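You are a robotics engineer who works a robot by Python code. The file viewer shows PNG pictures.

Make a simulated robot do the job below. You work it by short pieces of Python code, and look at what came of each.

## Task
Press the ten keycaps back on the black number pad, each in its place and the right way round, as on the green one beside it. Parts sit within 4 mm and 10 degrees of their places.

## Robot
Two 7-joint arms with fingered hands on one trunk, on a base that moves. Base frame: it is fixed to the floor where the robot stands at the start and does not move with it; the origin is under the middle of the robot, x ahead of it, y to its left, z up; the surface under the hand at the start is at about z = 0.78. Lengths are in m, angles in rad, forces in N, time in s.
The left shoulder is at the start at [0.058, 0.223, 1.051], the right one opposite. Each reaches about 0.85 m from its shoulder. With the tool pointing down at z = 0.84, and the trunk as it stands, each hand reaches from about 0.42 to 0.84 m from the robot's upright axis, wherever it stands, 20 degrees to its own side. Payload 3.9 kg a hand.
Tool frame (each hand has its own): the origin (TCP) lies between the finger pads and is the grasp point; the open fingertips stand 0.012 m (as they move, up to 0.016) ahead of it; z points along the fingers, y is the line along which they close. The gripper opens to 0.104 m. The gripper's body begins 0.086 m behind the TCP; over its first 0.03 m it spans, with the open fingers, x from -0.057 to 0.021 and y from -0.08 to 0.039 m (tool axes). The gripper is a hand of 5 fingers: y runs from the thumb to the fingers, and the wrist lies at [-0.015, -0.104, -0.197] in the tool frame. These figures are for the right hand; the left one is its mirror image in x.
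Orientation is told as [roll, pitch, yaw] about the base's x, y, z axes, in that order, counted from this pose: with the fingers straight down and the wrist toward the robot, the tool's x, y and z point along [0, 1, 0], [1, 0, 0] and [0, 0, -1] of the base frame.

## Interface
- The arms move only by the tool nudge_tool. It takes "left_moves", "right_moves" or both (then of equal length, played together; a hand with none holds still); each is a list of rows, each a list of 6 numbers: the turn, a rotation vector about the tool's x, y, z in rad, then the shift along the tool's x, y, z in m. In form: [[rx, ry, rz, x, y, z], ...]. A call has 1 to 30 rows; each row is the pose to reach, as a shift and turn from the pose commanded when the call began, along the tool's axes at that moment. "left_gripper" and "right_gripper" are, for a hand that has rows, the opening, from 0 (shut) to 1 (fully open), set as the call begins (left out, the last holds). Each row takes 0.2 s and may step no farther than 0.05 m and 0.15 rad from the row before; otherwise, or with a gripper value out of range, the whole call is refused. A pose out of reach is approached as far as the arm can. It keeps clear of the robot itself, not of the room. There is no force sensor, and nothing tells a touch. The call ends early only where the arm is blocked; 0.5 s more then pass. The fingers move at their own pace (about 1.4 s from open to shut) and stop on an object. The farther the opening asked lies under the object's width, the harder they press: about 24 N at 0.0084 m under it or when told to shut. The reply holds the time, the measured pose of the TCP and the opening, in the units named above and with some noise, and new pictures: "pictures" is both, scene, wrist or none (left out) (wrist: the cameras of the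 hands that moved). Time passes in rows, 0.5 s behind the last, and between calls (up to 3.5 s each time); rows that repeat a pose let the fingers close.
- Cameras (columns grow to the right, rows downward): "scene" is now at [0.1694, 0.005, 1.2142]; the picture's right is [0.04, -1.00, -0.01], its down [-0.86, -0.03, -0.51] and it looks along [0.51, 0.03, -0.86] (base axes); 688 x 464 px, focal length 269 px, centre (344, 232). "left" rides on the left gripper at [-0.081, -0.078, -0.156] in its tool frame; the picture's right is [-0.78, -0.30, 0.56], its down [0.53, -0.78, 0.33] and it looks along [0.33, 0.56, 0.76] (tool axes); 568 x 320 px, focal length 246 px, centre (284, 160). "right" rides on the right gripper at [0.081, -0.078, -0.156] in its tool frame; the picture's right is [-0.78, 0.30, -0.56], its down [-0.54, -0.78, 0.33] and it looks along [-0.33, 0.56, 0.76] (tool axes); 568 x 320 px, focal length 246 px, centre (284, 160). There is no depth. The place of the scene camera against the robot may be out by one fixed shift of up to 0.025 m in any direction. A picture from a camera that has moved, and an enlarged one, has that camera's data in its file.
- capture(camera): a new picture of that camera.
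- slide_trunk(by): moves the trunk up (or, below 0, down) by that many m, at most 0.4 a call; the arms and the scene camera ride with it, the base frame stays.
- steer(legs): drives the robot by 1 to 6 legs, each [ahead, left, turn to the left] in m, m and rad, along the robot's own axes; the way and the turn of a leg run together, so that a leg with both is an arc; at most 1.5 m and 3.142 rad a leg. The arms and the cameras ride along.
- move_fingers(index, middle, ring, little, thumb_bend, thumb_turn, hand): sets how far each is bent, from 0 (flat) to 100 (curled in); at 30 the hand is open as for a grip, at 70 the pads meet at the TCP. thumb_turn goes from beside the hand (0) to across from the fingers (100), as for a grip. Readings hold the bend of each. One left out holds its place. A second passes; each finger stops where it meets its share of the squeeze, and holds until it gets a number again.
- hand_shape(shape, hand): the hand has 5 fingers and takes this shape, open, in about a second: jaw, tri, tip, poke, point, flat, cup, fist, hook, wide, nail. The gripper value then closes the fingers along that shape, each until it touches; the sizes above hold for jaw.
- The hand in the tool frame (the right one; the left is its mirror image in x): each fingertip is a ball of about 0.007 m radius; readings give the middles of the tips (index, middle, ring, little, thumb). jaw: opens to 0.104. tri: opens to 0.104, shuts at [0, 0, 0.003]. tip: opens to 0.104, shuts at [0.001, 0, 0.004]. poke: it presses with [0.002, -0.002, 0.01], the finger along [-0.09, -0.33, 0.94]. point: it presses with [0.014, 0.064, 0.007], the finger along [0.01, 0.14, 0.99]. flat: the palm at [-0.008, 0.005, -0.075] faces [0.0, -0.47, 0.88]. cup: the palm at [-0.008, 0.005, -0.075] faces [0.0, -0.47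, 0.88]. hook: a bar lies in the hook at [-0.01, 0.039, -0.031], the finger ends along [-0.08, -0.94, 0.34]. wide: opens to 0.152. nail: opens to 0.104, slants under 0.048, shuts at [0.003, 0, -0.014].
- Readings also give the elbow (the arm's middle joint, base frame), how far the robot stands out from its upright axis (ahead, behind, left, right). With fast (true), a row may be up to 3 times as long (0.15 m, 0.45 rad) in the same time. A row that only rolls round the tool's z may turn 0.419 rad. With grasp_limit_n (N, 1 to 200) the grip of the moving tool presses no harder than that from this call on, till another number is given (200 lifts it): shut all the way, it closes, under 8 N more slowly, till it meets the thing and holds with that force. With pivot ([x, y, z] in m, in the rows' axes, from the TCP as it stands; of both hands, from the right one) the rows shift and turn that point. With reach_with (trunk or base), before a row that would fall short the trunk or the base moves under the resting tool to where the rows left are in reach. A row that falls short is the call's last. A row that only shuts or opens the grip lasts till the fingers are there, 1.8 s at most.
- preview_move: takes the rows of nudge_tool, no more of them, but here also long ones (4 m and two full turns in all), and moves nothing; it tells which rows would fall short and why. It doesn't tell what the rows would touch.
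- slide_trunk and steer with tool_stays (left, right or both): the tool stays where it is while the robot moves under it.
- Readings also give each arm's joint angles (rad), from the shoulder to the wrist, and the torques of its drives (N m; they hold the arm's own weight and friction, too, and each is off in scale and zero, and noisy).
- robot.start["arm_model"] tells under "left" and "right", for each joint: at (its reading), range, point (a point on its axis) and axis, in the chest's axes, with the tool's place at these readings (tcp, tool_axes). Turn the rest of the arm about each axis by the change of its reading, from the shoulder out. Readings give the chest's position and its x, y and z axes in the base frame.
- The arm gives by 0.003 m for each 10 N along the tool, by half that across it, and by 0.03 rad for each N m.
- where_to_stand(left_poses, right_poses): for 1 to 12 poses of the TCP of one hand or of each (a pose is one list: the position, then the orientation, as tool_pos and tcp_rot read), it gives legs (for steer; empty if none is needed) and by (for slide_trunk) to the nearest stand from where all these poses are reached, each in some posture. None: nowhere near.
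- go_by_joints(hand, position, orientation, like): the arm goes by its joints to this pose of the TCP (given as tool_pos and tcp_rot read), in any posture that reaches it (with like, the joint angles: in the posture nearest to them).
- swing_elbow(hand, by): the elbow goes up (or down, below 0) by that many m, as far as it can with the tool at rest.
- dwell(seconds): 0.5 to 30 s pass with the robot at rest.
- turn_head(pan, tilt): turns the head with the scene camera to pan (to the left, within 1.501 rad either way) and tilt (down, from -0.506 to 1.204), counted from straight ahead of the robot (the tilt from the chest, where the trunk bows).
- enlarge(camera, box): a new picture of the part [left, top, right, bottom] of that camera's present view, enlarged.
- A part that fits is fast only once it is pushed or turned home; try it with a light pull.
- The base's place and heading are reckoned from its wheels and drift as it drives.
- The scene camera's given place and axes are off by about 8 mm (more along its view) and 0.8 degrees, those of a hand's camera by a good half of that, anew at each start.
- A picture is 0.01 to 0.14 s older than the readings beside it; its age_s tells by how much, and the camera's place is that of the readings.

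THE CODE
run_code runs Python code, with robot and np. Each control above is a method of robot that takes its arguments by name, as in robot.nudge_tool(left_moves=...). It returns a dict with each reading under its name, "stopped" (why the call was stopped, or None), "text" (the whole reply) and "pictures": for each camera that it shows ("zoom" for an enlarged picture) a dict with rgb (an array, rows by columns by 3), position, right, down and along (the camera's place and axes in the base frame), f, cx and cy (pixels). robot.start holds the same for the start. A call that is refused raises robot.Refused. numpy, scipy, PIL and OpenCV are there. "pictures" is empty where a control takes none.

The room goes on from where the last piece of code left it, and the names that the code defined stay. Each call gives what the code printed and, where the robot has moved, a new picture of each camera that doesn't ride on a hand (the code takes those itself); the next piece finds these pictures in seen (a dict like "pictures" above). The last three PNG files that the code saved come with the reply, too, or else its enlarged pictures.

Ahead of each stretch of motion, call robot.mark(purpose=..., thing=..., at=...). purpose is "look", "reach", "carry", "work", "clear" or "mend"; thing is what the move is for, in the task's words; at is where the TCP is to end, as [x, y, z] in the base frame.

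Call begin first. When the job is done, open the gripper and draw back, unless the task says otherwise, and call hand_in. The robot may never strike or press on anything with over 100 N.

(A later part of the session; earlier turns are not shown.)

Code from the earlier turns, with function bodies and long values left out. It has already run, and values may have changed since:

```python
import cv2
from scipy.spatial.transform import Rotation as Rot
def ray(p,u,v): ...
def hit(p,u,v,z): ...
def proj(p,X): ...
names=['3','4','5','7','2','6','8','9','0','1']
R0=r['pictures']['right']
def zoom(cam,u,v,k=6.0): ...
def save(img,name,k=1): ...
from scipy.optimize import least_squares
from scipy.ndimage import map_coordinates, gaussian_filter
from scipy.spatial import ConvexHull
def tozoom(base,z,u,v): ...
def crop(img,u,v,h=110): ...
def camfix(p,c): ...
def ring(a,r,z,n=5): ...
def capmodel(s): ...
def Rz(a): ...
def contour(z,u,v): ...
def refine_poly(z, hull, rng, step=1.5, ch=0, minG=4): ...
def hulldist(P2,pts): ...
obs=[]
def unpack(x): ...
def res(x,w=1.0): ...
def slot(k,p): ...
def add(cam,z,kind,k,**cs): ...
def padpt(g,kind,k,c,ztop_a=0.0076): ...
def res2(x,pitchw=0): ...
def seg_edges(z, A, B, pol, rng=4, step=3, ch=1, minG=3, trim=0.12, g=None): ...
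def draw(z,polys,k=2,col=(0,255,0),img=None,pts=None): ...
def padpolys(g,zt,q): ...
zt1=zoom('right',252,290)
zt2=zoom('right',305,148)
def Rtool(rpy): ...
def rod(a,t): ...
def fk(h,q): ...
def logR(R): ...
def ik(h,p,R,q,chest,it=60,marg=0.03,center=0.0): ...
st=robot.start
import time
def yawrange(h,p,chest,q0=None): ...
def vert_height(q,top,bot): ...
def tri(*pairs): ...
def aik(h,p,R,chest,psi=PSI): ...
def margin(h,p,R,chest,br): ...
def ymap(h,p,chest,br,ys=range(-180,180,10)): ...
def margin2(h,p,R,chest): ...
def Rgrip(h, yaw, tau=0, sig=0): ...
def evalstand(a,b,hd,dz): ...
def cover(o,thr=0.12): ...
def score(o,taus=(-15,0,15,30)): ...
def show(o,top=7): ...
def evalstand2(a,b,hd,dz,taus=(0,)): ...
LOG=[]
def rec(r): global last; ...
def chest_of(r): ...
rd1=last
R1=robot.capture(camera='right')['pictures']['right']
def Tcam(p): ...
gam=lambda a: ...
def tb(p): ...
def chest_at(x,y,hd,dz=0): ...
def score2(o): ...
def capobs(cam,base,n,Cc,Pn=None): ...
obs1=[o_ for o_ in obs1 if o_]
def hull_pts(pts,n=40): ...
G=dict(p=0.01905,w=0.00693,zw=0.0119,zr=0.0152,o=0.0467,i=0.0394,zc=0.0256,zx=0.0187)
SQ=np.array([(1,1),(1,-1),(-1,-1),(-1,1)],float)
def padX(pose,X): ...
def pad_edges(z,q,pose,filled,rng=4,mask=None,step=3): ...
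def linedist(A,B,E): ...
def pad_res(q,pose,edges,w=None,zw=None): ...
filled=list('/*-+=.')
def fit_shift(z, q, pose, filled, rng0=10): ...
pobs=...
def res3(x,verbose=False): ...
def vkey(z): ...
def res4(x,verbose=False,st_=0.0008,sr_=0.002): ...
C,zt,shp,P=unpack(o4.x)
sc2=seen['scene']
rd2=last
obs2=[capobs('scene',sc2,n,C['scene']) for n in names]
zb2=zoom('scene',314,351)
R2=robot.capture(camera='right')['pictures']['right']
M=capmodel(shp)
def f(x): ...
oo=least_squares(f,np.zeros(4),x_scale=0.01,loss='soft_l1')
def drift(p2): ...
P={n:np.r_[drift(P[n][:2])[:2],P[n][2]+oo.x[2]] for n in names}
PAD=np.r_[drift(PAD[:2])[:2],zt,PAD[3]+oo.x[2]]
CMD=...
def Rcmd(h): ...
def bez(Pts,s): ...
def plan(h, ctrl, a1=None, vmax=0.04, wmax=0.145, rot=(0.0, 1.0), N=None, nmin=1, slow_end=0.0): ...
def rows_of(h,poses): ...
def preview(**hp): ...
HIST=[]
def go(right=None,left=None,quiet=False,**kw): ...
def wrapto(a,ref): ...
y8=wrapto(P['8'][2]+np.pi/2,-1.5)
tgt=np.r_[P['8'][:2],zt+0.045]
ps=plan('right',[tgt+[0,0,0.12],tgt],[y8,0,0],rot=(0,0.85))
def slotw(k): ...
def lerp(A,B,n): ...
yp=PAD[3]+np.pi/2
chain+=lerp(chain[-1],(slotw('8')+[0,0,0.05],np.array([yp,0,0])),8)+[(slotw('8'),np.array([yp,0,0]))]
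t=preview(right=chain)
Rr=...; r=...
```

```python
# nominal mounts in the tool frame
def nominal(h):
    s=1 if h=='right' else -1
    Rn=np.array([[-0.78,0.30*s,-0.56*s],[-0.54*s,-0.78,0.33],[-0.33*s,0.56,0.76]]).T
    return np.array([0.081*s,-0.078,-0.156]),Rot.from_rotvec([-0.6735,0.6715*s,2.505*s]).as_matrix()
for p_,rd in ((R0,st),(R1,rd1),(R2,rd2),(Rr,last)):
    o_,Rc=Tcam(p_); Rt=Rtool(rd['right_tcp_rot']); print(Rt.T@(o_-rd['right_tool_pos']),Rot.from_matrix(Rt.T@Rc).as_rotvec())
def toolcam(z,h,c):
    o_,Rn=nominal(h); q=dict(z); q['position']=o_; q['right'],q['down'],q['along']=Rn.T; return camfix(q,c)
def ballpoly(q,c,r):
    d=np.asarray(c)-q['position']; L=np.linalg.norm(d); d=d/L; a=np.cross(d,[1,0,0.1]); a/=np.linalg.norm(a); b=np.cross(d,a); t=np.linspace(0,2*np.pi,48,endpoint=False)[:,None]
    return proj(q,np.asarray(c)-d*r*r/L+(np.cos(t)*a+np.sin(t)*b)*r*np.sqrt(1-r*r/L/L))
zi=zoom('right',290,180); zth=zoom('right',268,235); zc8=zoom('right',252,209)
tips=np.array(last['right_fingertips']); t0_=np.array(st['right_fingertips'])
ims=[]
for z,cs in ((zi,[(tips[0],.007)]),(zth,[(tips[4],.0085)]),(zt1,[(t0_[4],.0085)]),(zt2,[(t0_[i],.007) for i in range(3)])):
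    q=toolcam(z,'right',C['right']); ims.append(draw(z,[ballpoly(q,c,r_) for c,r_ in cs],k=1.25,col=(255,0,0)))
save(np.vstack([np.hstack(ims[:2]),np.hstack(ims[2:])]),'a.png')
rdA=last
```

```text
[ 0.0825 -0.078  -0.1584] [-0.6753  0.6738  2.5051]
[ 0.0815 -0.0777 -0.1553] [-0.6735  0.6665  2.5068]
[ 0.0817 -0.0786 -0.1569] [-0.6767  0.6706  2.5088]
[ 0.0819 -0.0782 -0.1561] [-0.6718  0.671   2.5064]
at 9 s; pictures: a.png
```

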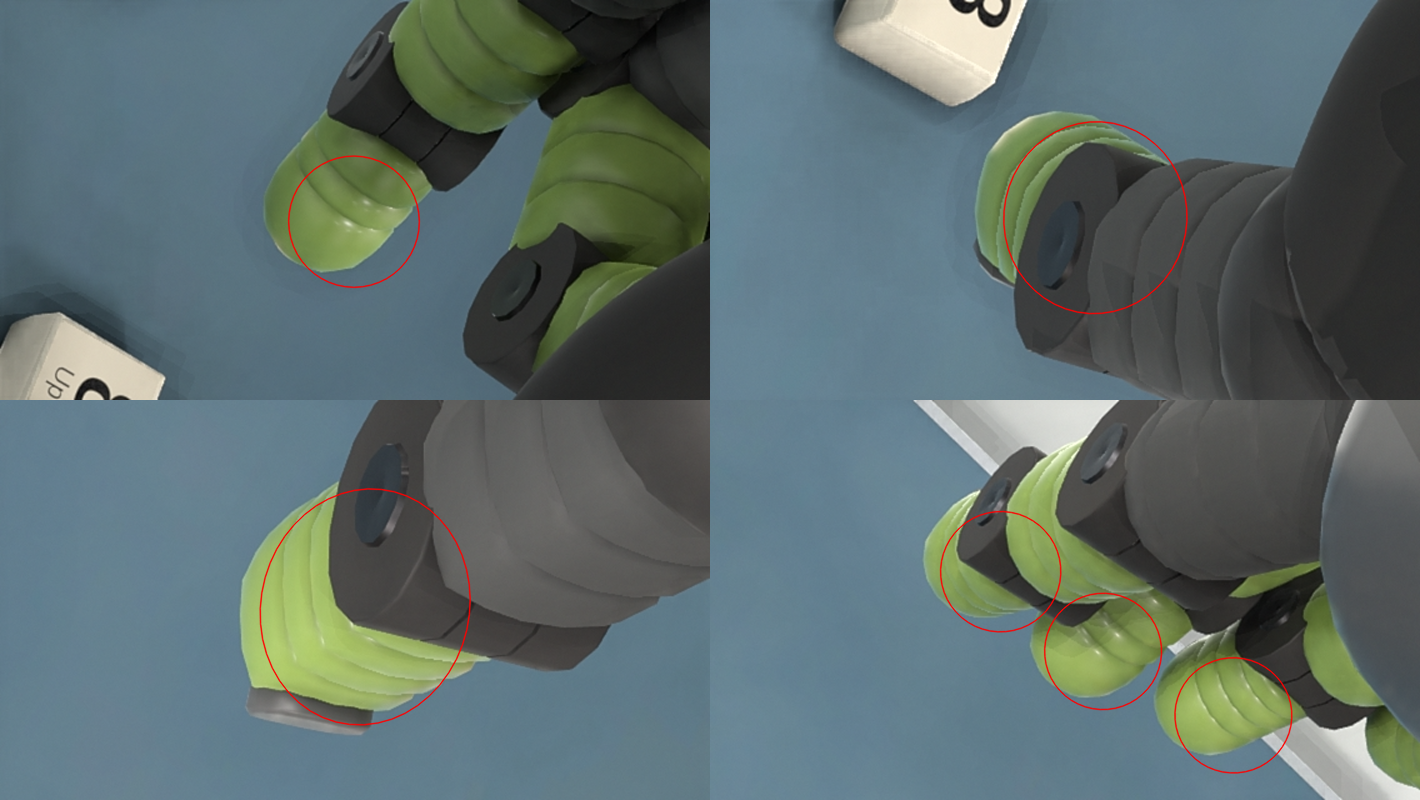

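```python
def tip_edges(z,c2,rad,a0,a1,rng=22):
    im=z['rgb'].astype(float); gimg=gaussian_filter(im[...,1]-im[...,2],0.8); out=[]
    ts=np.arange(rad-rng,rad+rng,.25)
    for a in np.radians(np.linspace(a0,a1,30)):
        pp=c2+ts[:,None]*[np.cos(a),np.sin(a)]-0.5
        if pp.min()<1 or pp[:,0].max()>gimg.shape[1]-2 or pp[:,1].max()>gimg.shape[0]-2: continue
        d=-np.gradient(map_coordinates(gimg,[pp[:,1],pp[:,0]],order=1),ts); i=d.argmax()
        if d[i]>5: out.append(pp[i]+0.5)
    return np.array(out)
TIPOBS=[]
ims=[]
for z,lst in ((zi,[(tips[0],0,50,205)]),(zth,[(tips[4],1,160,280)]),(zt1,[(t0_[4],1,150,210)]),(zt2,[(t0_[0],0,105,220),(t0_[1],0,65,195),(t0_[2],0,65,210)])):
    q=toolcam(z,'right',C['right']); E=[]
    for c,th_,a0,a1 in lst:
        bp=ballpoly(q,c,(.007,.0085)[th_]); c2=bp.mean(0)+[-15,-9]; rad=np.linalg.norm(bp-bp.mean(0),axis=1).mean()
        e=tip_edges(z,c2,rad,a0,a1); TIPOBS.append(('right',z,c,th_,e)); E.append(e)
    ims.append((z,np.vstack(E)))
def balldist(q,c,r,E):
    d=np.asarray(c)-q['position']; L=np.linalg.norm(d)
    D=q['along']+np.outer((E[:,0]-q['cx'])/q['f'],q['right'])+np.outer((E[:,1]-q['cy'])/q['f'],q['down']); D/=np.linalg.norm(D,axis=1)[:,None]
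    return np.linalg.norm(np.cross(D,d),axis=1)-r
obsA=[capobs('right',Rr,n,C['right']) for n in '890']
def f(x):
    c=x[:6]; out=[]
    for j,(h,z,cc,th_,E) in enumerate(TIPOBS):
        out.append(balldist(toolcam(z,h,c),cc+x[14+3*j:17+3*j],x[6+th_],E)/0.0006)
    for cam,n,z,pts in obsA:
        out.append(hulldist(proj(camfix(z,c+x[8:14]),M@Rz(P[n][2]).T+np.r_[P[n][:2],zt]),hull_pts(pts))/1.0)
    out+=[(c[:3]-C['right'][:3])/0.003,(c[3:]-C['right'][3:])/0.003,[(x[6]-.007)/.0005,(x[6]+x[7]-.0156)/.0004],x[8:11]/0.0015,x[11:14]/0.003,x[14:]/0.0004]
    return np.concatenate(out)
oo5=least_squares(f,np.r_[C['right'],.007,.0085,np.zeros(6+3*len(TIPOBS))],x_scale=0.002,loss='soft_l1')
print(oo5.x[:6],oo5.x[6:8],oo5.x[8:14],'\n',oo5.x[14:].reshape(-1,3)*1000)
CR=oo5.x[:6].copy()
out=[]
for z,E in ims:
    out.append(draw(z,[ballpoly(toolcam(z,'right',CR),cc,oo5.x[6+th_]) for h,zz,cc,th_,e in TIPOBS if zz is z],k=1.25,col=(255,0,0),pts=E))
save(np.vstack([np.hstack(out[:2]),np.hstack(out[2:])]),'a.png')
def fitcap_tool(h,z,pts,c,x0,Rw):
    # cap lying flat (world up known): position in tool frame + yaw about world z
    q=toolcam(z,h,c)
    def f(x): return hulldist(proj(q,(M@Rz(x[3]).T)@Rw+x[:3]),pts)
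    o=least_squares(f,x0,x_scale=[.001,.001,.001,.05],loss='soft_l1',f_scale=0.5); return o.x,o.fun.std()
Rw=Rtool(last['right_tcp_rot']); pw=np.array(last['right_tool_pos'])
for cam,n,z,pts in obsA:
    x,sd=fitcap_tool('right',z,pts,CR,np.r_[Rw.T@(np.r_[P[n][:2],zt]-pw),P[n][2]],Rw); print(n,x[:3]*1000,np.degrees(x[3]),sd,'world',pw+Rw@x[:3],'map',P[n][:2],np.degrees(P[n][2]))
```

```text
[ 0.0012  0.002   0.009  -0.0014  0.0015 -0.0021] [0.0067 0.0083] [ 0.0003  0.0035 -0.0006  0.003   0.0006  0.0003] 
 [[ 0.3579 -0.086   0.1913]
 [ 0.2956 -0.0504  0.14  ]
 [-0.9898 -0.1936 -0.1649]
 [-0.2083  0.0364 -0.1064]
 [-0.4107 -0.0111 -0.16  ]
 [ 0.5986  0.2171  0.0752]]
8 [ 4.3921  2.645  44.9045] 185.0122804300633 0.40542715427300197 world [ 0.5366 -0.1738  0.7833] map [ 0.5354 -0.1716] 185.06406161619134
9 [31.3398 67.8114 45.1458] 163.41804532249932 0.47192974468977916 world [ 0.5693 -0.2362  0.7831] map [ 0.5684 -0.2345] 163.64567310844654
0 [ 87.5279 111.4051  43.758 ] 89.49669010859459 0.5485639338414172 world [ 0.6293 -0.2746  0.7843] map [ 0.6289 -0.2743] 89.22860091066228
at 9 s; pictures: a.png
```

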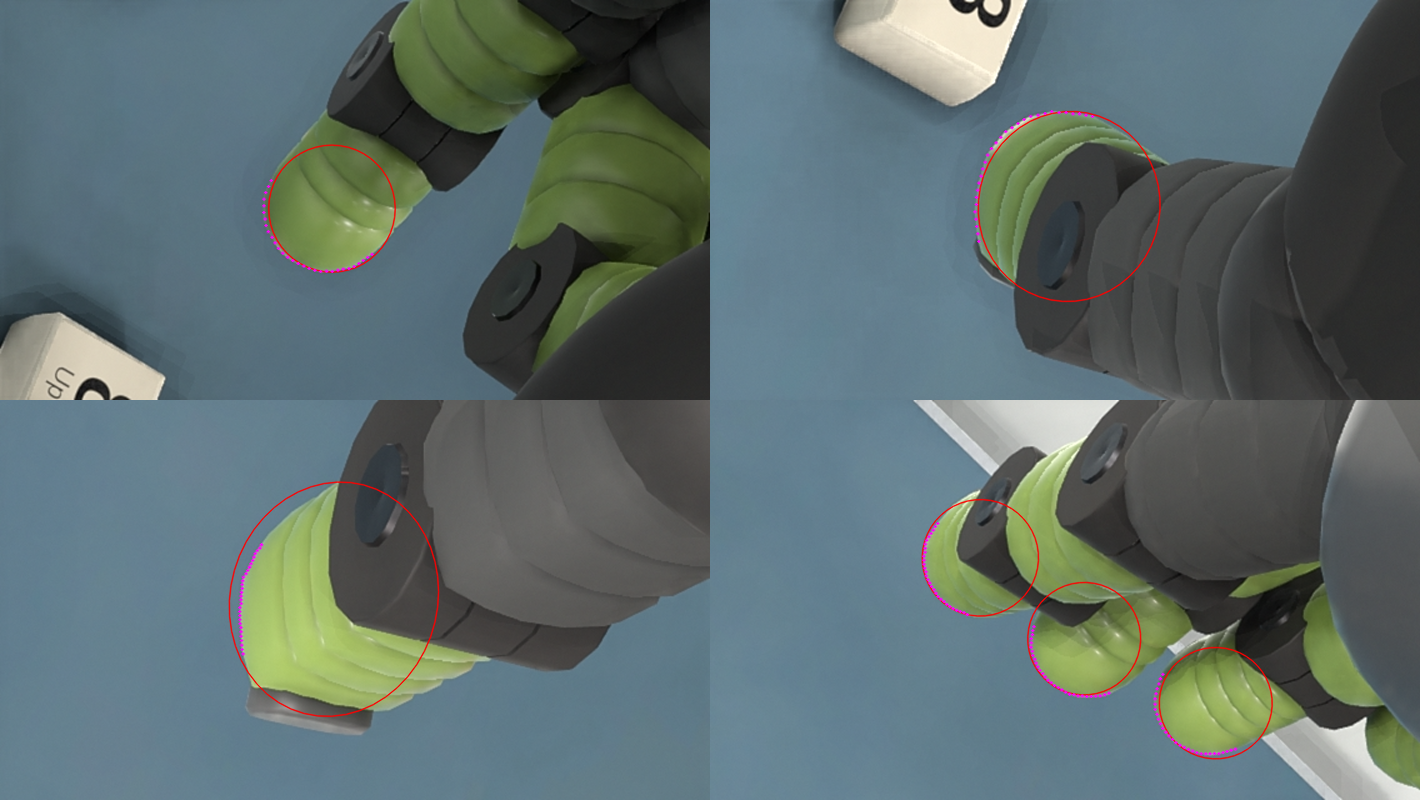

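```python
cam,n,z,pts=obsA[0]
x8,_=fitcap_tool('right',z,pts,CR,np.r_[Rw.T@(np.r_[P[n][:2],zt]-pw),P[n][2]],Rw)
capw=np.r_[P['8'][:2],zt]; pt=capw-Rw@x8[:3]; print('tool from cap',pt,'reading',pw)
zS=zoom('scene',466,250); q=camfix(zS,C['scene'])
def hullpoly(P2): return P2[ConvexHull(P2).vertices]
ps_=[hullpoly(proj(q,M@Rz(P['8'][2]).T+capw))]+[ballpoly(q,pt+Rw@tips[i],r_) for i,r_ in ((0,.0068),(4,.0083),(1,.0068),(2,.0068),(3,.0062))]
im=draw(zS,ps_,k=4,col=(255,0,0)); save(im[500:1300,900:2000],'a.png')
zc=obsA[0][2]; qq=toolcam(zc,'right',CR)
save(draw(zc,[hullpoly(proj(qq,(M@Rz(x8[3]).T)@Rw+x8[:3])),proj(qq,(M[40:]@Rz(x8[3]).T)@Rw+x8[:3])],k=4,col=(255,0,0))[250:1050,700:1600],'b.png')
```

```text
tool from cap [ 0.531  -0.1692  0.8267] reading [ 0.5322 -0.1714  0.8282]
at 9 s; pictures: a.png, b.png
```

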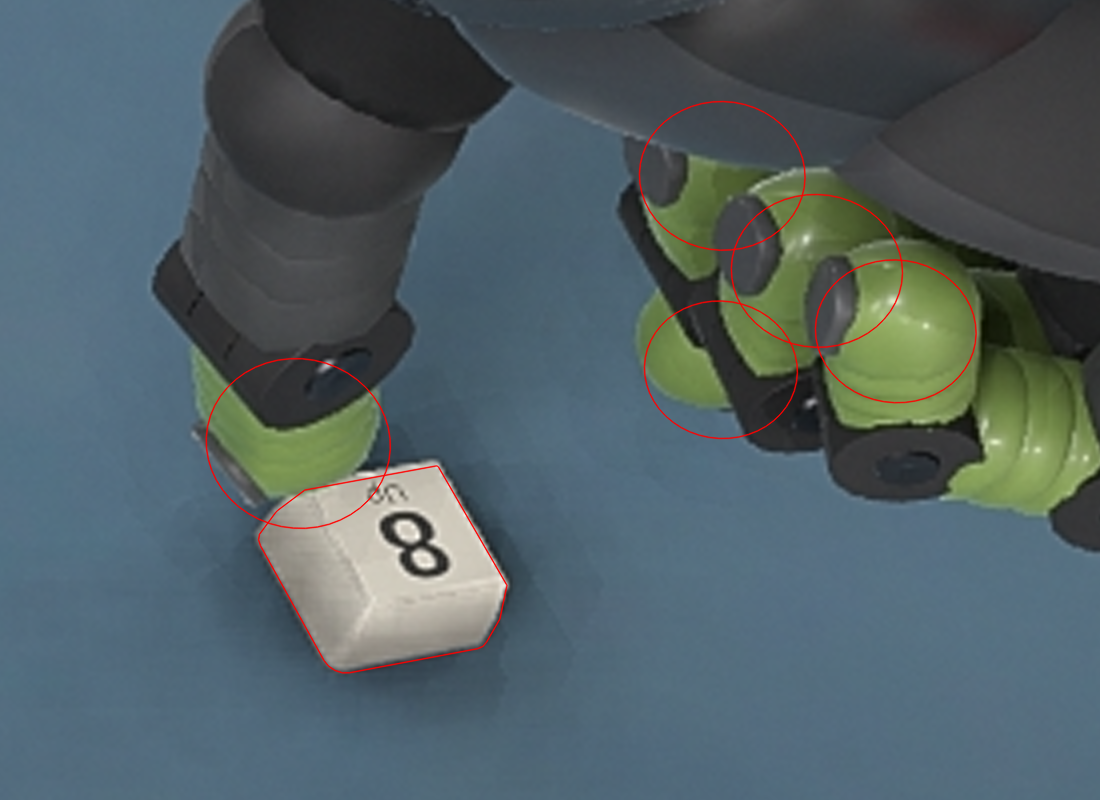

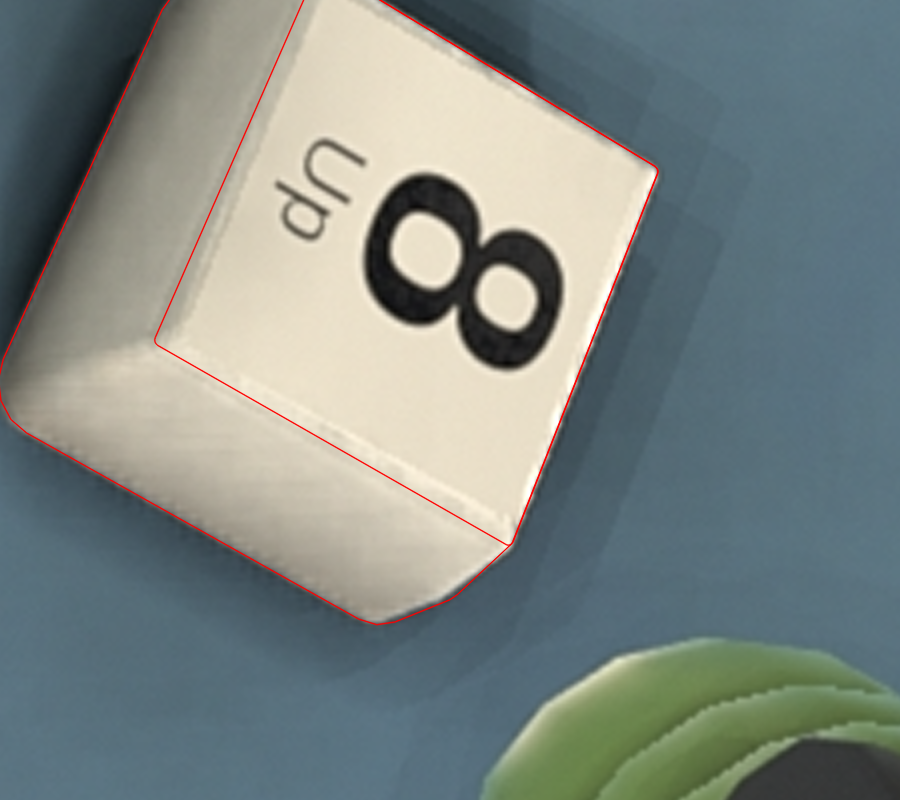

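```python
def capmodel2(s):
    a0,r0,a1,r1,a2,r2,H,h1,h2,a3=s
    return np.vstack([ring(a0,r0,0),ring(a1,r1,h1),ring(a2,r2,h2),np.c_[SQ*a3,np.full(4,H)]])
s2=np.array([.00905,.0019,.0086,.0012,.0076,.001,.0095,.0043,.009,.0073])
def toolpose(z,h,v):
    o_,Rc=Tcam(camfix(z,v)); t,Rn=nominal(h); Rt=Rc@Rn.T; return o_-Rt@t,Rt
# fingertip edges in the scene camera (now, and at the start)
STIP=[]
def add_stip(zs,zh,h,c,th_,a0,a1,off,Cs):
    pt_,Rt=toolpose(zh,h,np.zeros(6)); q=camfix(zs,Cs)
    bp=ballpoly(q,pt_+Rt@c,(.0068,.0083)[th_]); rad=np.linalg.norm(bp-bp.mean(0),axis=1).mean()
    e=tip_edges(zs,bp.mean(0)+off,rad,a0,a1,rng=7); STIP.append((zs,zh,h,c,th_,e)); return bp+off,e
q=camfix(zS,C['scene']); pt_,Rt=toolpose(Rr,'right',np.zeros(6))
offA=proj(q,pt+Rw@tips[0])-proj(q,pt_+Rt@tips[0])+[-2.5,-7]
b1,e1=add_stip(zS,Rr,'right',tips[0],0,100,215,offA,C['scene']); b2,e2=add_stip(zS,Rr,'right',tips[4],1,-10,35,offA,C['scene'])
save(draw(zS,[b1,b2],k=4,col=(255,0,0),pts=np.vstack([e1,e2]))[700:1200,1000:1800],'a.png')
obsS=[capobs('scene',seen['scene'],n,C['scene']) for n in '34572601']
obsL2=[o_ for o_ in [capobs('left',robot.capture(camera='left')['pictures']['left'],n,C['left']) for n in '4'] if o_]
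zb3=zoom('scene',314,351)
pobs2=[('scene',z,fit_shift(z,camfix(z,C['scene']),PAD,filled)) for z in (zb2,zb3)]
OB=[(c,n,z,hull_pts(p,32),0) for c,n,z,p in obs+obs1]+[(c,n,z,hull_pts(p,32),1) for c,n,z,p in obs2+obsS]+[(c,n,z,hull_pts(p,100),1) for c,n,z,p in obsA]
cS=capobs('scene',seen['scene'],'8',C['scene']); keep=cS[3][:,1]>cS[3][:,1].min()+14; OB.append(('scene','8',cS[2],hull_pts(cS[3][keep],32),1))
PB=[p+(0,) for p in pobs]+[p+(1,) for p in pobs2]
VK=[]
for o_ in OB:
    if vkey(o_[2]) not in VK: VK.append(vkey(o_[2]))
for z in (zS,zb2,zb3,Rr):
    if vkey(z) not in VK: VK.append(vkey(z)); print('new',VK[-1])
class Par:
    def __init__(s): s.x=[];s.sc=[];s.i={}
    def add(s,n,v,sc):
        v=np.atleast_1d(np.asarray(v,float)); s.i[n]=slice(len(s.x),len(s.x)+len(v)); s.x+=list(v); s.sc+=list(np.broadcast_to(sc,v.shape))
pr=Par()
for c_ in ('scene','left'): pr.add(c_,C[c_],.003)
pr.add('right',CR,.003); pr.add('zt',zt,.003); pr.add('s',s2,.001); pr.add('pad',PAD[[0,1,3]],.003); pr.add('w',G['w'],.001); pr.add('zw',G['zw'],.001)
for n in names: pr.add(n,P[n],[.003,.003,.1])
pr.add('dr',-oo.x[:3],.003); pr.add('V',np.zeros(6*len(VK)),.002); pr.add('rb',[.0067,.0083],.001); pr.add('tb',np.zeros(3*len(TIPOBS)),.001); pr.add('bias',np.zeros(3),0.3)
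CI={'scene':0,'left':1,'right':2}
def res5(x,verbose=False):
    I=pr.i; V=x[I['V']].reshape(-1,6); Mm=capmodel2(x[I['s']]); zt_=x[I['zt']][0]; dr=x[I['dr']]; out=[]; bias=x[I['bias']]; cache={}
    def cq(cam,z):
        k=vkey(z)
        if k not in cache: cache[k]=camfix(z,x[I[cam]]+V[VK.index(k)])
        q=dict(cache[k]); q['f'],q['cx'],q['cy']=z['f'],z['cx'],z['cy']; return q
    old=lambda X:(X-[0.4,0.1,0])@Rz(dr[2]).T+[0.4+dr[0],0.1+dr[1],0]
    for cam,n,z,pts,sd in OB:
        p=x[I[n]]; X=Mm@Rz(p[2]).T+np.r_[p[:2],zt_]
        d=hulldist(proj(cq(cam,z),X if sd else old(X)),pts)-bias[CI[cam]]; out.append(d)
        if verbose and (d.std()>0.35 or len(d)>50): print(cam,n,round(d.mean(),2),round(d.std(),2),end=' | ')
    for cam,z,ed,sd in PB:
        p=x[I['pad']]; pose=np.r_[p[:2],zt_,p[2]]
        if not sd: pose=np.r_[old(pose[:3]),pose[3]+dr[2]]
        d=pad_res(cq(cam,z),pose,ed,x[I['w']][0],x[I['zw']][0]); out.append(d*0.6)
        if verbose: print('pad',d.std().round(2),end=' | ')
    tbs=x[I['tb']].reshape(-1,3); rb=x[I['rb']]
    for j,(h,z,cc,th_,E) in enumerate(TIPOBS):
        out.append(balldist(toolcam(z,h,x[I[h]]),cc+tbs[j],rb[th_],E)/0.0006)
    for j,(zs,zh,h,cc,th_,E) in enumerate(STIP):
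        pt_,Rt=toolpose(zh,h,V[VK.index(vkey(zh))]); d=balldist(cq('scene',zs),pt_+Rt@(cc+tbs[j]),rb[th_],E)/0.0006; out.append(d)
        if verbose: print('stip',d.mean().round(2),d.std().round(2))
    sg=np.array([.015]*3+[.01]*3); hg=np.array([.003,.003,.007]+[.006]*3)
    p_=np.concatenate([x[I['scene']]/sg,x[I['left']]/hg,x[I['right']]/hg,(x[I['s']]-s2)/.001,(x[I['zw']]-.012)/.001,(V[:,:3]/.001).ravel(),(V[:,3:]/.002).ravel(),[(rb[0]-.007)/.0005,(rb.sum()-.0156)/.0004],tbs.ravel()/.0005,bias/0.3])
    return np.concatenate(out+[p_/3]*9)
t0=time.time(); o5=least_squares(res5,np.array(pr.x),x_scale=np.array(pr.sc),loss='soft_l1',max_nfev=12); res5(o5.x,True)
for k in pr.i:
    if k not in names: print(k,o5.x[pr.i[k]].reshape(-1,6 if k=='V' else 3 if k=='tb' else len(o5.x[pr.i[k]]))*(1 if k in('zt','pad','bias') else 1000))
print(time.time()-t0)
```

```text
scene 5 -0.14 0.36 | scene 2 -0.08 0.47 | scene 9 0.03 0.41 | left 3 -0.04 0.36 | right 7 0.21 0.77 | right 2 0.16 0.71 | scene 7 -0.07 0.45 | left 3 -0.12 0.37 | right 4 0.1 0.4 | right 7 0.05 1.0 | right 6 0.08 0.4 | right 9 0.06 0.36 | right 0 0.02 0.65 | scene 3 -0.1 0.41 | scene 5 -0.2 0.78 | scene 2 -0.08 0.45 | scene 6 -0.14 0.6 | scene 3 -0.14 0.42 | scene 4 -0.14 0.64 | scene 5 -0.2 0.72 | scene 0 -2.61 9.39 | right 8 -0.09 0.22 | right 9 -0.1 0.35 | right 0 0.15 0.42 | scene 8 3.17 7.54 | pad 0.18 | pad 0.18 | pad 0.17 | pad 0.13 | pad 0.18 | pad 0.18 | stip -0.13 1.31
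stip -1.43 0.73
scene [[12.1536 -2.8789 -2.477  -0.4424  5.1736 -8.0693]]
left [[-4.043   1.2946 -9.0646  4.837  -0.9684  3.0203]]
right [[ 1.3614  2.3579  8.3582 -1.3926  0.5145 -2.1299]]
zt [[0.7819]]
s [[9.075  1.8983 8.6908 1.1709 7.8454 0.9983 9.6826 4.3088 9.0807 7.705 ]]
pad [[ 0.3559  0.2058 -0.1605]]
w [[6.994]]
zw [[12.0949]]
dr [[-0.6511 -2.16   -2.4409]]
V [[ 0.5026 -0.6075  0.2113  0.2973  0.2353 -0.0493]
 [-0.4661 -0.3024  0.2175  0.1881 -0.3057  0.0058]
 [-0.9244  0.1358  0.4579 -0.0672 -0.3437 -0.0446]
 [ 0.3849  0.3662 -0.3266 -0.1395  0.2296 -0.0164]
 [ 0.5868 -0.0058 -0.4174 -0.0135  0.4519 -0.077 ]
 [-0.6118 -0.5895 -0.9106  0.2536 -0.455   0.1667]
 [-0.438   0.0308  0.1297 -0.0628 -0.2546 -0.1398]
 [-0.1743  0.1583 -0.0991 -0.0289 -0.0495  0.1118]
 [ 0.6187  1.5566 -0.3487 -0.3914  0.163  -0.1044]]
rb [[6.9107 8.0916]]
tb [[ 0.0886 -0.0794  0.0211]
 [ 0.1387 -0.1808  0.0769]
 [-0.082   0.0098 -0.0378]
 [-0.0342 -0.0257  0.0068]
 [-0.0507 -0.0447  0.0082]
 [ 0.0468 -0.0084  0.0382]]
bias [[ 0.0118 -0.0005  0.0116]]
58.205965995788574
at 9 s; pictures: a.png
```

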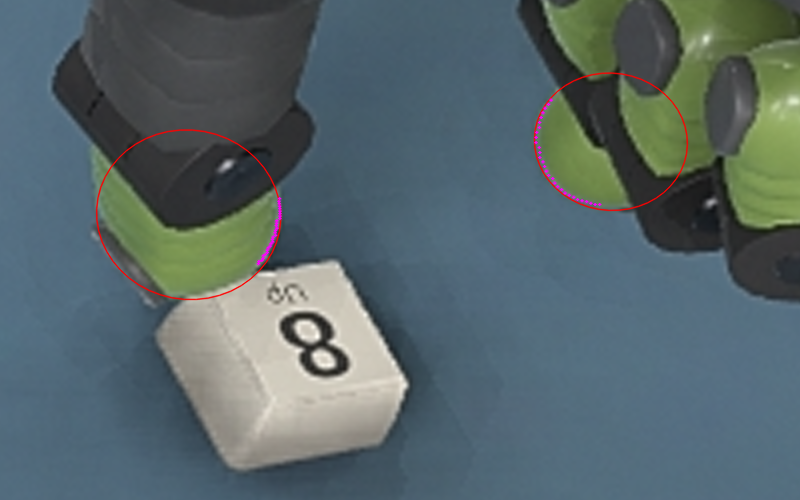

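```python
def gn(f,x,sc,it=6,robust=None,fs=0.6,lam=1e-6):
    x=np.array(x,float); sc=np.broadcast_to(sc,x.shape)
    for k in range(it):
        r=f(x); J=np.empty((len(r),len(x)))
        for j in range(len(x)):
            d=x.copy(); d[j]+=sc[j]*1e-2; J[:,j]=(f(d)-r)/1e-2
        dx=np.zeros(len(x))
        for _ in range(8):
            rr=r+J@dx if _ else r; w=1/np.sqrt(1+(rr/fs)**2)
            if robust is not None: w[robust:]=1
            A=J.T@(J*w[:,None]); dx=-np.linalg.solve(A+lam*np.eye(len(x)),J.T@(w*r))
        x=x+dx*sc
        if np.abs(dx).max()<0.003: break
    return x,A
OB=[o_ for o_ in OB[:-1] if not(o_[0]=='scene' and o_[1]=='0' and vkey(o_[2])==vkey(zS))]
q=camfix(cS[2],C['scene']); hp=hullpoly(proj(q,M@Rz(P['8'][2]).T+capw))-0.5
e=refine_poly(cS[2],hp,2.5); e=e[e[:,1]>hp[:,1].min()+16]; OB.append(('scene','8',cS[2],e,1))
npr=len(np.concatenate([np.zeros(18+10+1+6*len(VK)+2+3*len(TIPOBS)+3)]))*9
x5,A5=gn(res5,o5.x,np.array(pr.sc),it=6,robust=-npr); res5(x5,True)
sd5=np.sqrt(np.diag(np.linalg.inv(A5)))*np.array(pr.sc)
for k in pr.i:
    if k not in names: print(k,x5[pr.i[k]].reshape(-1,6 if k=='V' else 3 if k=='tb' else len(x5[pr.i[k]]))*(1 if k in('zt','pad','bias') else 1000), sd5[pr.i[k]]*1000 if k in('right','left','s','zt') else '')
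```

```text
scene 2 -0.06 0.46 | right 7 -0.07 0.63 | scene 7 -0.06 0.44 | scene 5 -0.13 0.78 | scene 2 -0.04 0.45 | scene 6 -0.12 0.54 | scene 3 -0.1 0.43 | scene 4 -0.1 0.67 | scene 5 -0.14 0.7 | right 8 0.02 0.18 | right 9 -0.11 0.29 | right 0 -0.0 0.41 | scene 8 0.01 0.1 | pad 0.17 | pad 0.15 | pad 0.14 | pad 0.12 | pad 0.16 | pad 0.16 | stip -0.1 0.15
stip -0.03 0.13
scene [[14.8057 -2.273  -0.6434  0.036   4.7649 -8.2287]] 
left [[-1.1833  0.2085 -8.4668  4.7845 -1.9722  2.7948]] [1.048  1.142  1.1021 1.8822 1.6596 2.0212]
right [[ 1.1301  1.4286  9.6944 -4.8603  1.563  -3.4078]] [0.387  0.4008 0.5043 1.5574 1.6073 1.8062]
zt [[0.7804]] [0.7155]
s [[9.0642 1.8425 8.8455 1.4255 7.9411 0.7958 9.7546 3.5983 9.1599 7.7701]] [0.0285 0.0841 0.0571 0.1499 0.1401 0.7326 0.0683 0.4056 0.6865 0.0347]
pad [[ 0.3563  0.2029 -0.1595]] 
w [[6.9893]] 
zw [[12.2449]] 
dr [[-0.5297 -1.3354 -2.7661]] 
V [[ 0.0714 -0.9241  0.1528 -0.1016  0.1913 -0.0113]
 [-0.3082 -0.1685  0.0732  0.4275 -1.2528  0.431 ]
 [-0.4403  0.2059  1.4002 -0.6219 -0.5875 -0.3664]
 [ 0.1071  0.755  -0.3656  0.1201  0.044   0.1443]
 [ 0.1766  0.1918 -0.2403  0.1041  1.0336 -0.1205]
 [-0.0211 -0.2502 -1.0127  1.187  -0.339   0.5873]
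 [-0.3151 -0.1226  0.2187 -0.3287 -0.1099 -0.4909]
 [ 0.1303  0.1558  0.0018 -0.0469 -0.2246 -0.1839]
 [ 0.3565 -0.2661 -0.1329 -0.6701  0.4813 -1.1214]] 
rb [[6.812  8.1656]] 
tb [[ 0.3107  0.0929  0.2571]
 [ 0.592   0.0224  0.0269]
 [-0.7296 -0.0939 -0.3223]
 [-0.2747 -0.0679 -0.0518]
 [-0.3832 -0.1034 -0.1249]
 [ 0.5814  0.2273  0.2215]] 
bias [[-0.1208 -0.123  -0.0002]]
at 9 s; pictures: none, as the robot has not moved
```

```python
I=pr.i; C={c_:x5[I[c_]].copy() for c_ in ('scene','left','right')}; zt=float(x5[I['zt']][0]); s2=x5[I['s']].copy(); M=capmodel2(s2); HC=s2[6]
P={n:x5[I[n]].copy() for n in names}; PAD=np.r_[x5[I['pad']][:2],zt,x5[I['pad']][2]]; G['zw']=0.0122; G['zc']=0.0259
shp=np.array([s2[0],s2[1],s2[2],s2[3],s2[9],0.0002,HC])
GRIP={'right':np.array([0.0004,-0.0002,0.0130]),'left':np.array([-0.0004,-0.0002,0.0130])}
def see_cap(h,n,show=None):
    # measures a cap lying on the table; returns its place in the tool frame and its yaw in the world
    Rw=Rtool(last[h+'_tcp_rot']); pw=np.array(last[h+'_tool_pos']); x0=np.r_[Rw.T@(np.r_[P[n][:2],zt]-pw),P[n][2]]
    W,H=568,320; base=dict(f=245.8,cx=284.,cy=160.); c=x0[:3]+Rw.T@[0,0,.005]
    u,v=proj(toolcam(base,h,C[h]),c); z=zoom(h,u,v); q=toolcam(z,h,C[h]); u,v=proj(q,c)
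    im=z['rgb'].astype(int); m=((im[...,0]-im[...,2])>-6)&(im[...,0]>70)&((im[...,1]-im[...,0])<8)
    m=cv2.morphologyEx(m.astype(np.uint8),cv2.MORPH_OPEN,np.ones((3,3))); nn,lab,stt,cen=cv2.connectedComponentsWithStats(m)
    b=min([i for i in range(1,nn) if stt[i,4]>1500],key=lambda i:np.hypot(cen[i,0]-u,cen[i,1]-v))
    ys,xs=np.nonzero(lab==b); Q=np.stack([xs,ys],1).astype(float); pts=refine_poly(z,Q[ConvexHull(Q).vertices],3.0)
    x,sd=fitcap_tool(h,z,pts,C[h],x0,Rw)
    if show: save(draw(z,[hullpoly(proj(q,(M@Rz(x[3]).T)@Rw+x[:3]))],k=1.5,col=(255,0,0)),show)
    print('cap',n,'in tool mm',(x[:3]*1000).round(2),'expected',(x0[:3]*1000).round(1),'yaw',np.degrees([x[3],x0[3]]).round(1),'sd',round(sd,2))
    return x,Rw
x,Rw=see_cap('right','8')
def pickgoal(h,x,Rw,a1,grip):
    # commanded position that puts the cap (now at x in the tool frame) at `grip`, with commanded angles a1
    R1_=Rgrip(h,*a1)@Rcmd(h).T@Rw
    return CMD[h]['p']+Rw@x[:3]-R1_@grip
a1=CMD['right']['a'].copy(); goal=pickgoal('right',x,Rw,a1,GRIP['right']); print(goal-CMD['right']['p'])
ps=plan('right',[goal+[0,0,0.02],goal],a1,vmax=0.012,nmin=4)
r=go(right=ps)
zG=zoom('right',280,208); q=toolcam(zG,'right',C['right']); Rw=Rtool(last['right_tcp_rot']); tp=np.array(last['right_fingertips'])
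save(draw(zG,[hullpoly(proj(q,(M@Rz(x[3]).T)@Rw+GRIP['right'])),ballpoly(q,tp[0],.0068),ballpoly(q,tp[4],.0082)],k=2,col=(255,0,0)),'a.png')
save(zoom('scene',464,254)['rgb'],'b.png',1.5)
```

```text
cap 8 in tool mm [ 3.24  3.75 48.22] expected [ 4.1  3.5 47.8] yaw [185.1 185.1] sd 0.29
[ 0.003  -0.0038 -0.0352]
right t 9.9 rows 5 cmd [ 0.5384 -0.1754  0.7916] [-84.9   0.    0. ] err mm [-2.8  0.2  2.7] mrad [-3.  5.  4.] gap 0.0303 tips [-0.0005, 0.0221, 0.0039] [-0.0006, -0.0238, 0.0027] 
   q [1.316, 0.71, -1.712, 1.628, -2.299, 1.705, -0.808] chest [0.0845, 0.1951, 1.1707]
at 10 s; pictures: scene, a.png, b.png
```

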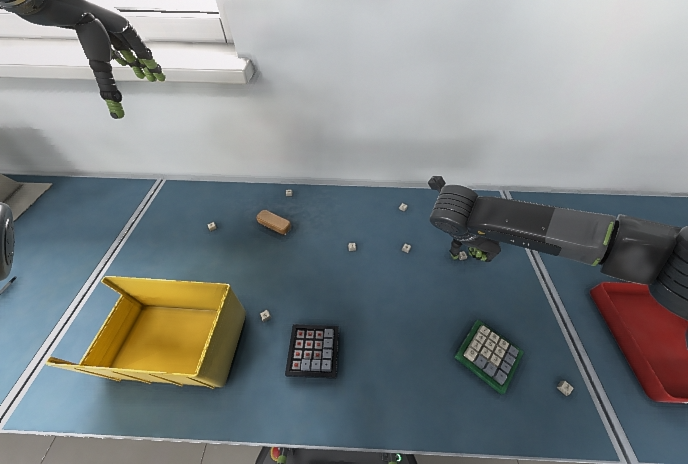

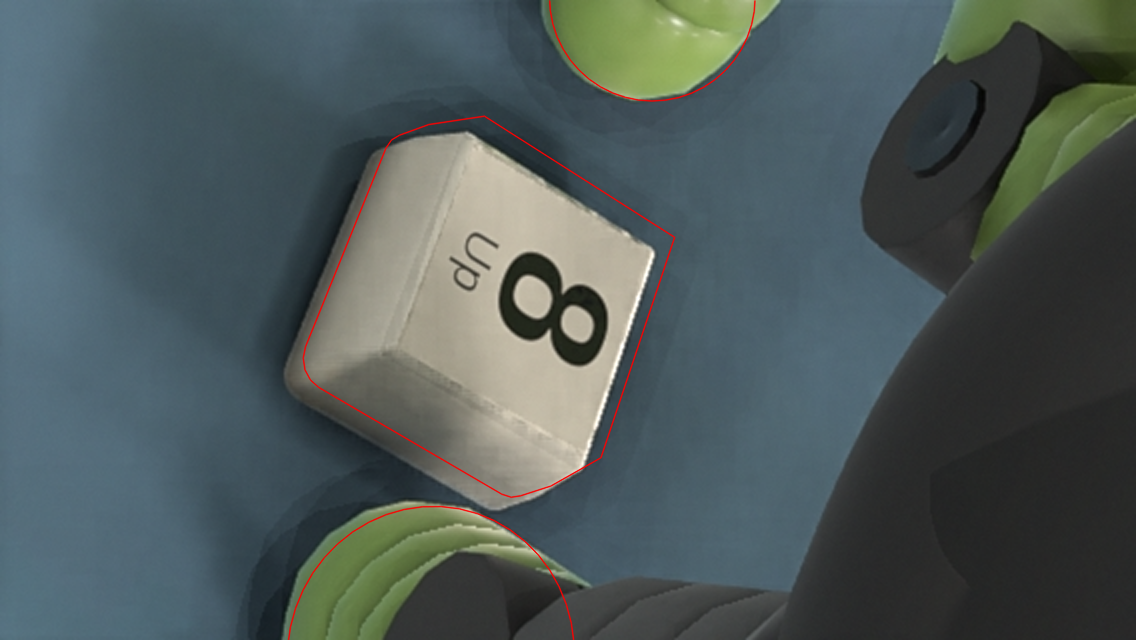

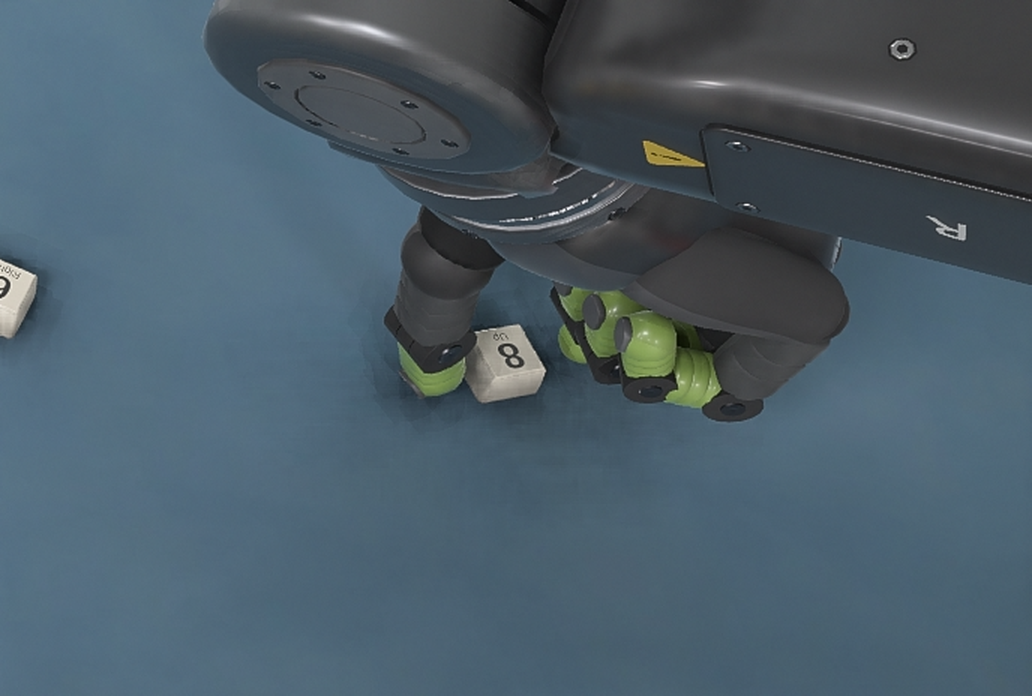

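```python
def finger_mask(z,q=None):
    im=z['rgb'].astype(int); m=((im[...,1]-im[...,2])>28)&((im[...,1]-im[...,0])>8)
    m=cv2.morphologyEx(m.astype(np.uint8),cv2.MORPH_OPEN,np.ones((3,3)))
    return cv2.dilate(m,np.ones((9,9)))>0
def capX(x,Rb,Mm=None):
    # x: position (3) + rotation vector (3, in the cap's own axes) on top of Rb (cap axes in the frame of the camera model)
    return (M if Mm is None else Mm)@(Rb@Rot.from_rotvec(x[3:6]).as_matrix()).T+x[:3]
def thumb_mask(z,q,tp,grow=1.12):
    m=np.zeros(z['rgb'].shape[:2],np.uint8)
    pts=np.vstack([ballpoly(q,tp[4],.0085*grow),ballpoly(q,tp[4]+[0,-0.002,-0.014],.0105*grow),ballpoly(q,tp[4]+[0,-0.004,-0.03],.0105*grow)])
    cv2.fillConvexPoly(m,np.round(hullpoly(pts)).astype(np.int32),1); return m>0
def fit_inhand(h,z,x0,Rb,tilt=0.003,show=None,rngs=(14,5,2.5),pos_sig=None):
    q=toolcam(z,h,C[h]); tp=np.array(last[h+'_fingertips']); mask=finger_mask(z)|thumb_mask(z,q,tp); x=np.r_[x0[:3],0,0,0] if len(x0)==3 else np.array(x0); xi=x.copy()
    for rng in rngs:
        E=refine_poly(z,hullpoly(proj(q,capX(x,Rb)))-0.5,rng,step=2.5)
        E=E[~mask[np.clip(E[:,1].astype(int),0,mask.shape[0]-1),np.clip(E[:,0].astype(int),0,mask.shape[1]-1)]]
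        f=lambda x:np.r_[hulldist(proj(q,capX(x,Rb)),E),(x[:3]-xi[:3])/(pos_sig or 0.004),x[3:5]/tilt,x[5]/0.2]
        x,_=gn(f,x,[.001]*3+[.02]*3,it=5,robust=-6,fs=0.3)
    d=f(x)[:-6]
    if show: save(draw(z,[hullpoly(proj(q,capX(x,Rb))),proj(q,capX(x,Rb)[-4:])],k=2,col=(255,0,0),pts=E),show)
    print('in tool mm',(x[:3]*1000).round(2),'turn deg (cap axes)',np.degrees(x[3:]).round(2),'n',len(E),'med',np.median(np.abs(d)).round(2))
    return x
Rb=Rw.T@Rz(x[3])
xg=fit_inhand('right',zG,GRIP['right'],Rb,show='a.png')
```

```text
in tool mm [ 0.76 -1.16 14.08] turn deg (cap axes) [0.02 0.04 0.07] n 188 med 0.14
at 10 s; pictures: a.png
```

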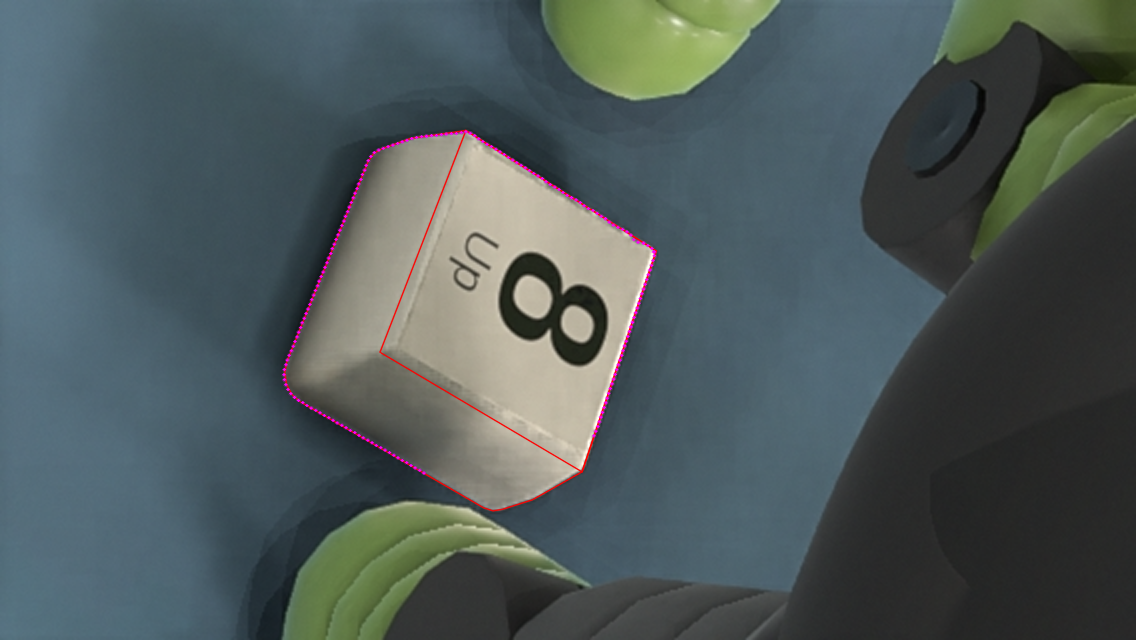

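```python
hold=lambda h,n=1:[(CMD[h]['p'].copy(),CMD[h]['a'].copy())]*n
r=go(right=hold('right',2),right_gripper=0.0,grasp_limit_n=5); print(r['right_bend'])
zG2=zoom('right',280,208)
xg2=fit_inhand('right',zG2,xg,Rb,tilt=0.05,show='a.png')
save(zoom('scene',464,254)['rgb'],'b.png',1.5)
```

```text
right t 11.5 rows 2 cmd [ 0.5384 -0.1754  0.7916] [-84.9   0.    0. ] err mm [-2.7  0.1  3. ] mrad [-3.  5.  2.] gap 0.0113 tips [-0.0006, 0.0145, 0.0038] [0.0002, -0.0129, 0.0035] 
   q [1.316, 0.71, -1.712, 1.628, -2.299, 1.705, -0.806] chest [0.0845, 0.1951, 1.1707]
[64.0, 96.0, 98.0, 99.0, 66.0, 100.0]
in tool mm [ 0.48  1.01 14.27] turn deg (cap axes) [-0.53  0.32  2.04] n 95 med 0.11
at 11 s; pictures: scene, a.png, b.png
```

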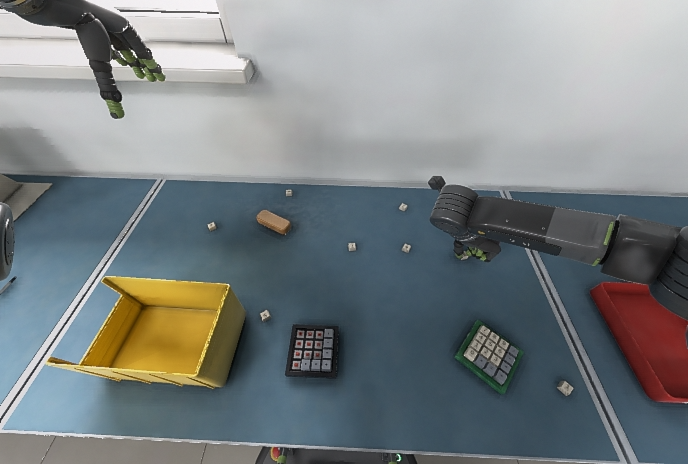

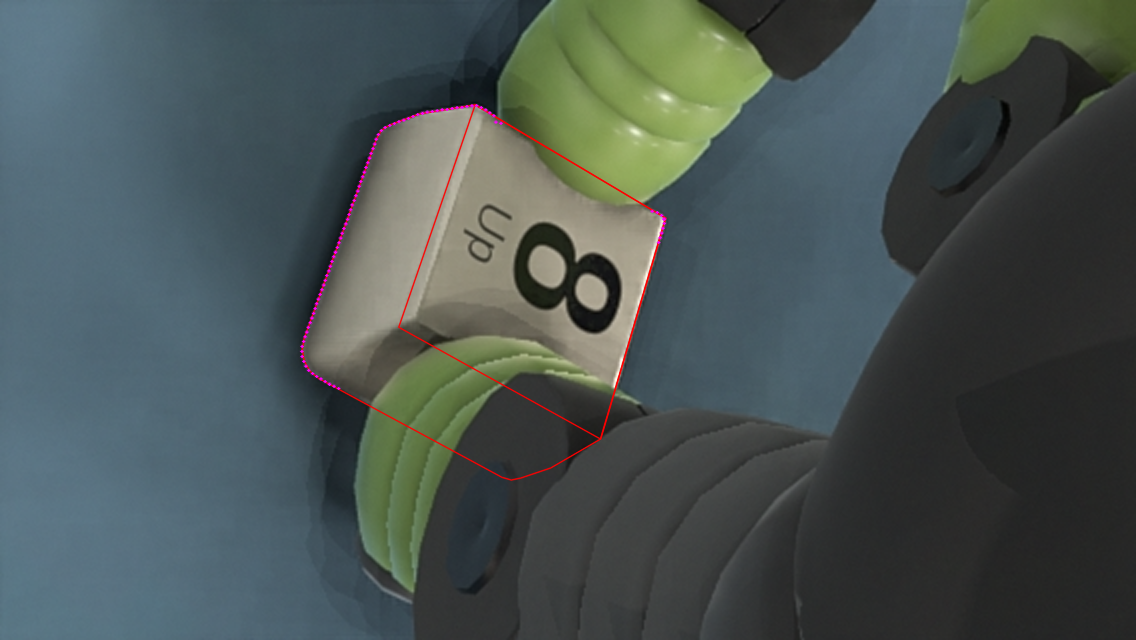

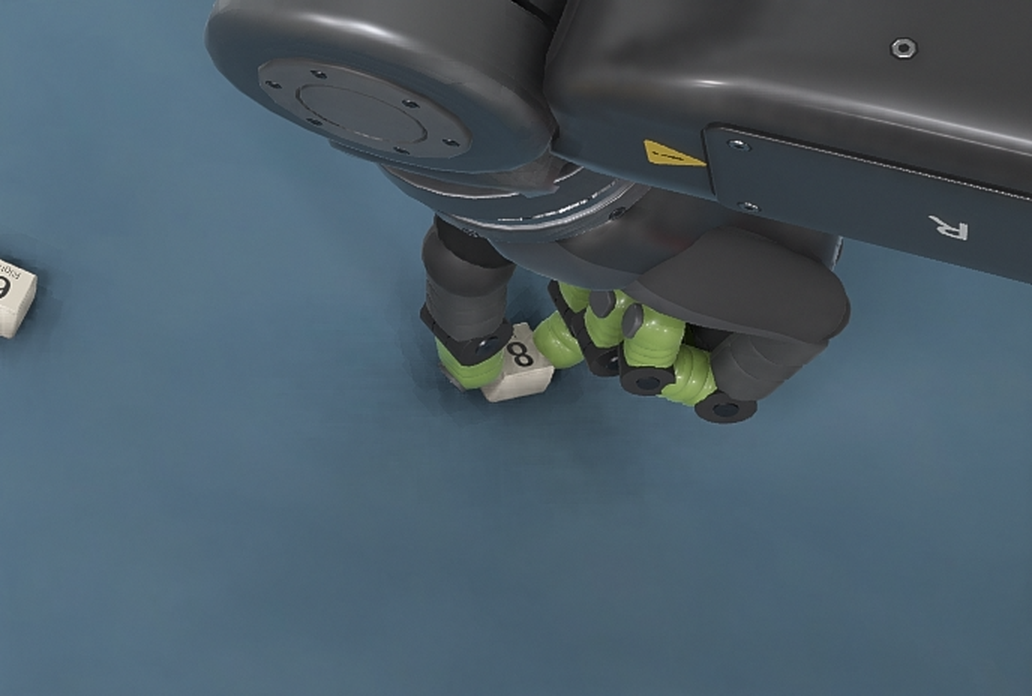

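```python
robot.mark(purpose='carry',thing='keycap 8',at=[float(v) for v in slotw('8')+[0,0,0.005]])
ps=plan('right',[CMD['right']['p']+[0,0,0.035]],vmax=0.012)
r=go(right=ps)
zG3=zoom('right',280,208)
xg3=fit_inhand('right',zG3,xg2,Rb,tilt=0.1,show='a.png')
```

```text
right t 13.0 rows 5 cmd [ 0.5384 -0.1754  0.8266] [-84.9   0.    0. ] err mm [-2.  -2.5  2.1] mrad [-3.  5.  2.] gap 0.01 tips [-0.0006, 0.0145, 0.0038] [0.0001, -0.0123, 0.0034] 
   q [1.372, 0.74, -1.686, 1.686, -2.26, 1.765, -0.827] chest [0.0845, 0.195, 1.1707]
in tool mm [ 0.36  1.27 14.93] turn deg (cap axes) [-0.3   0.27  1.92] n 93 med 0.12
at 13 s; pictures: scene, a.png
```

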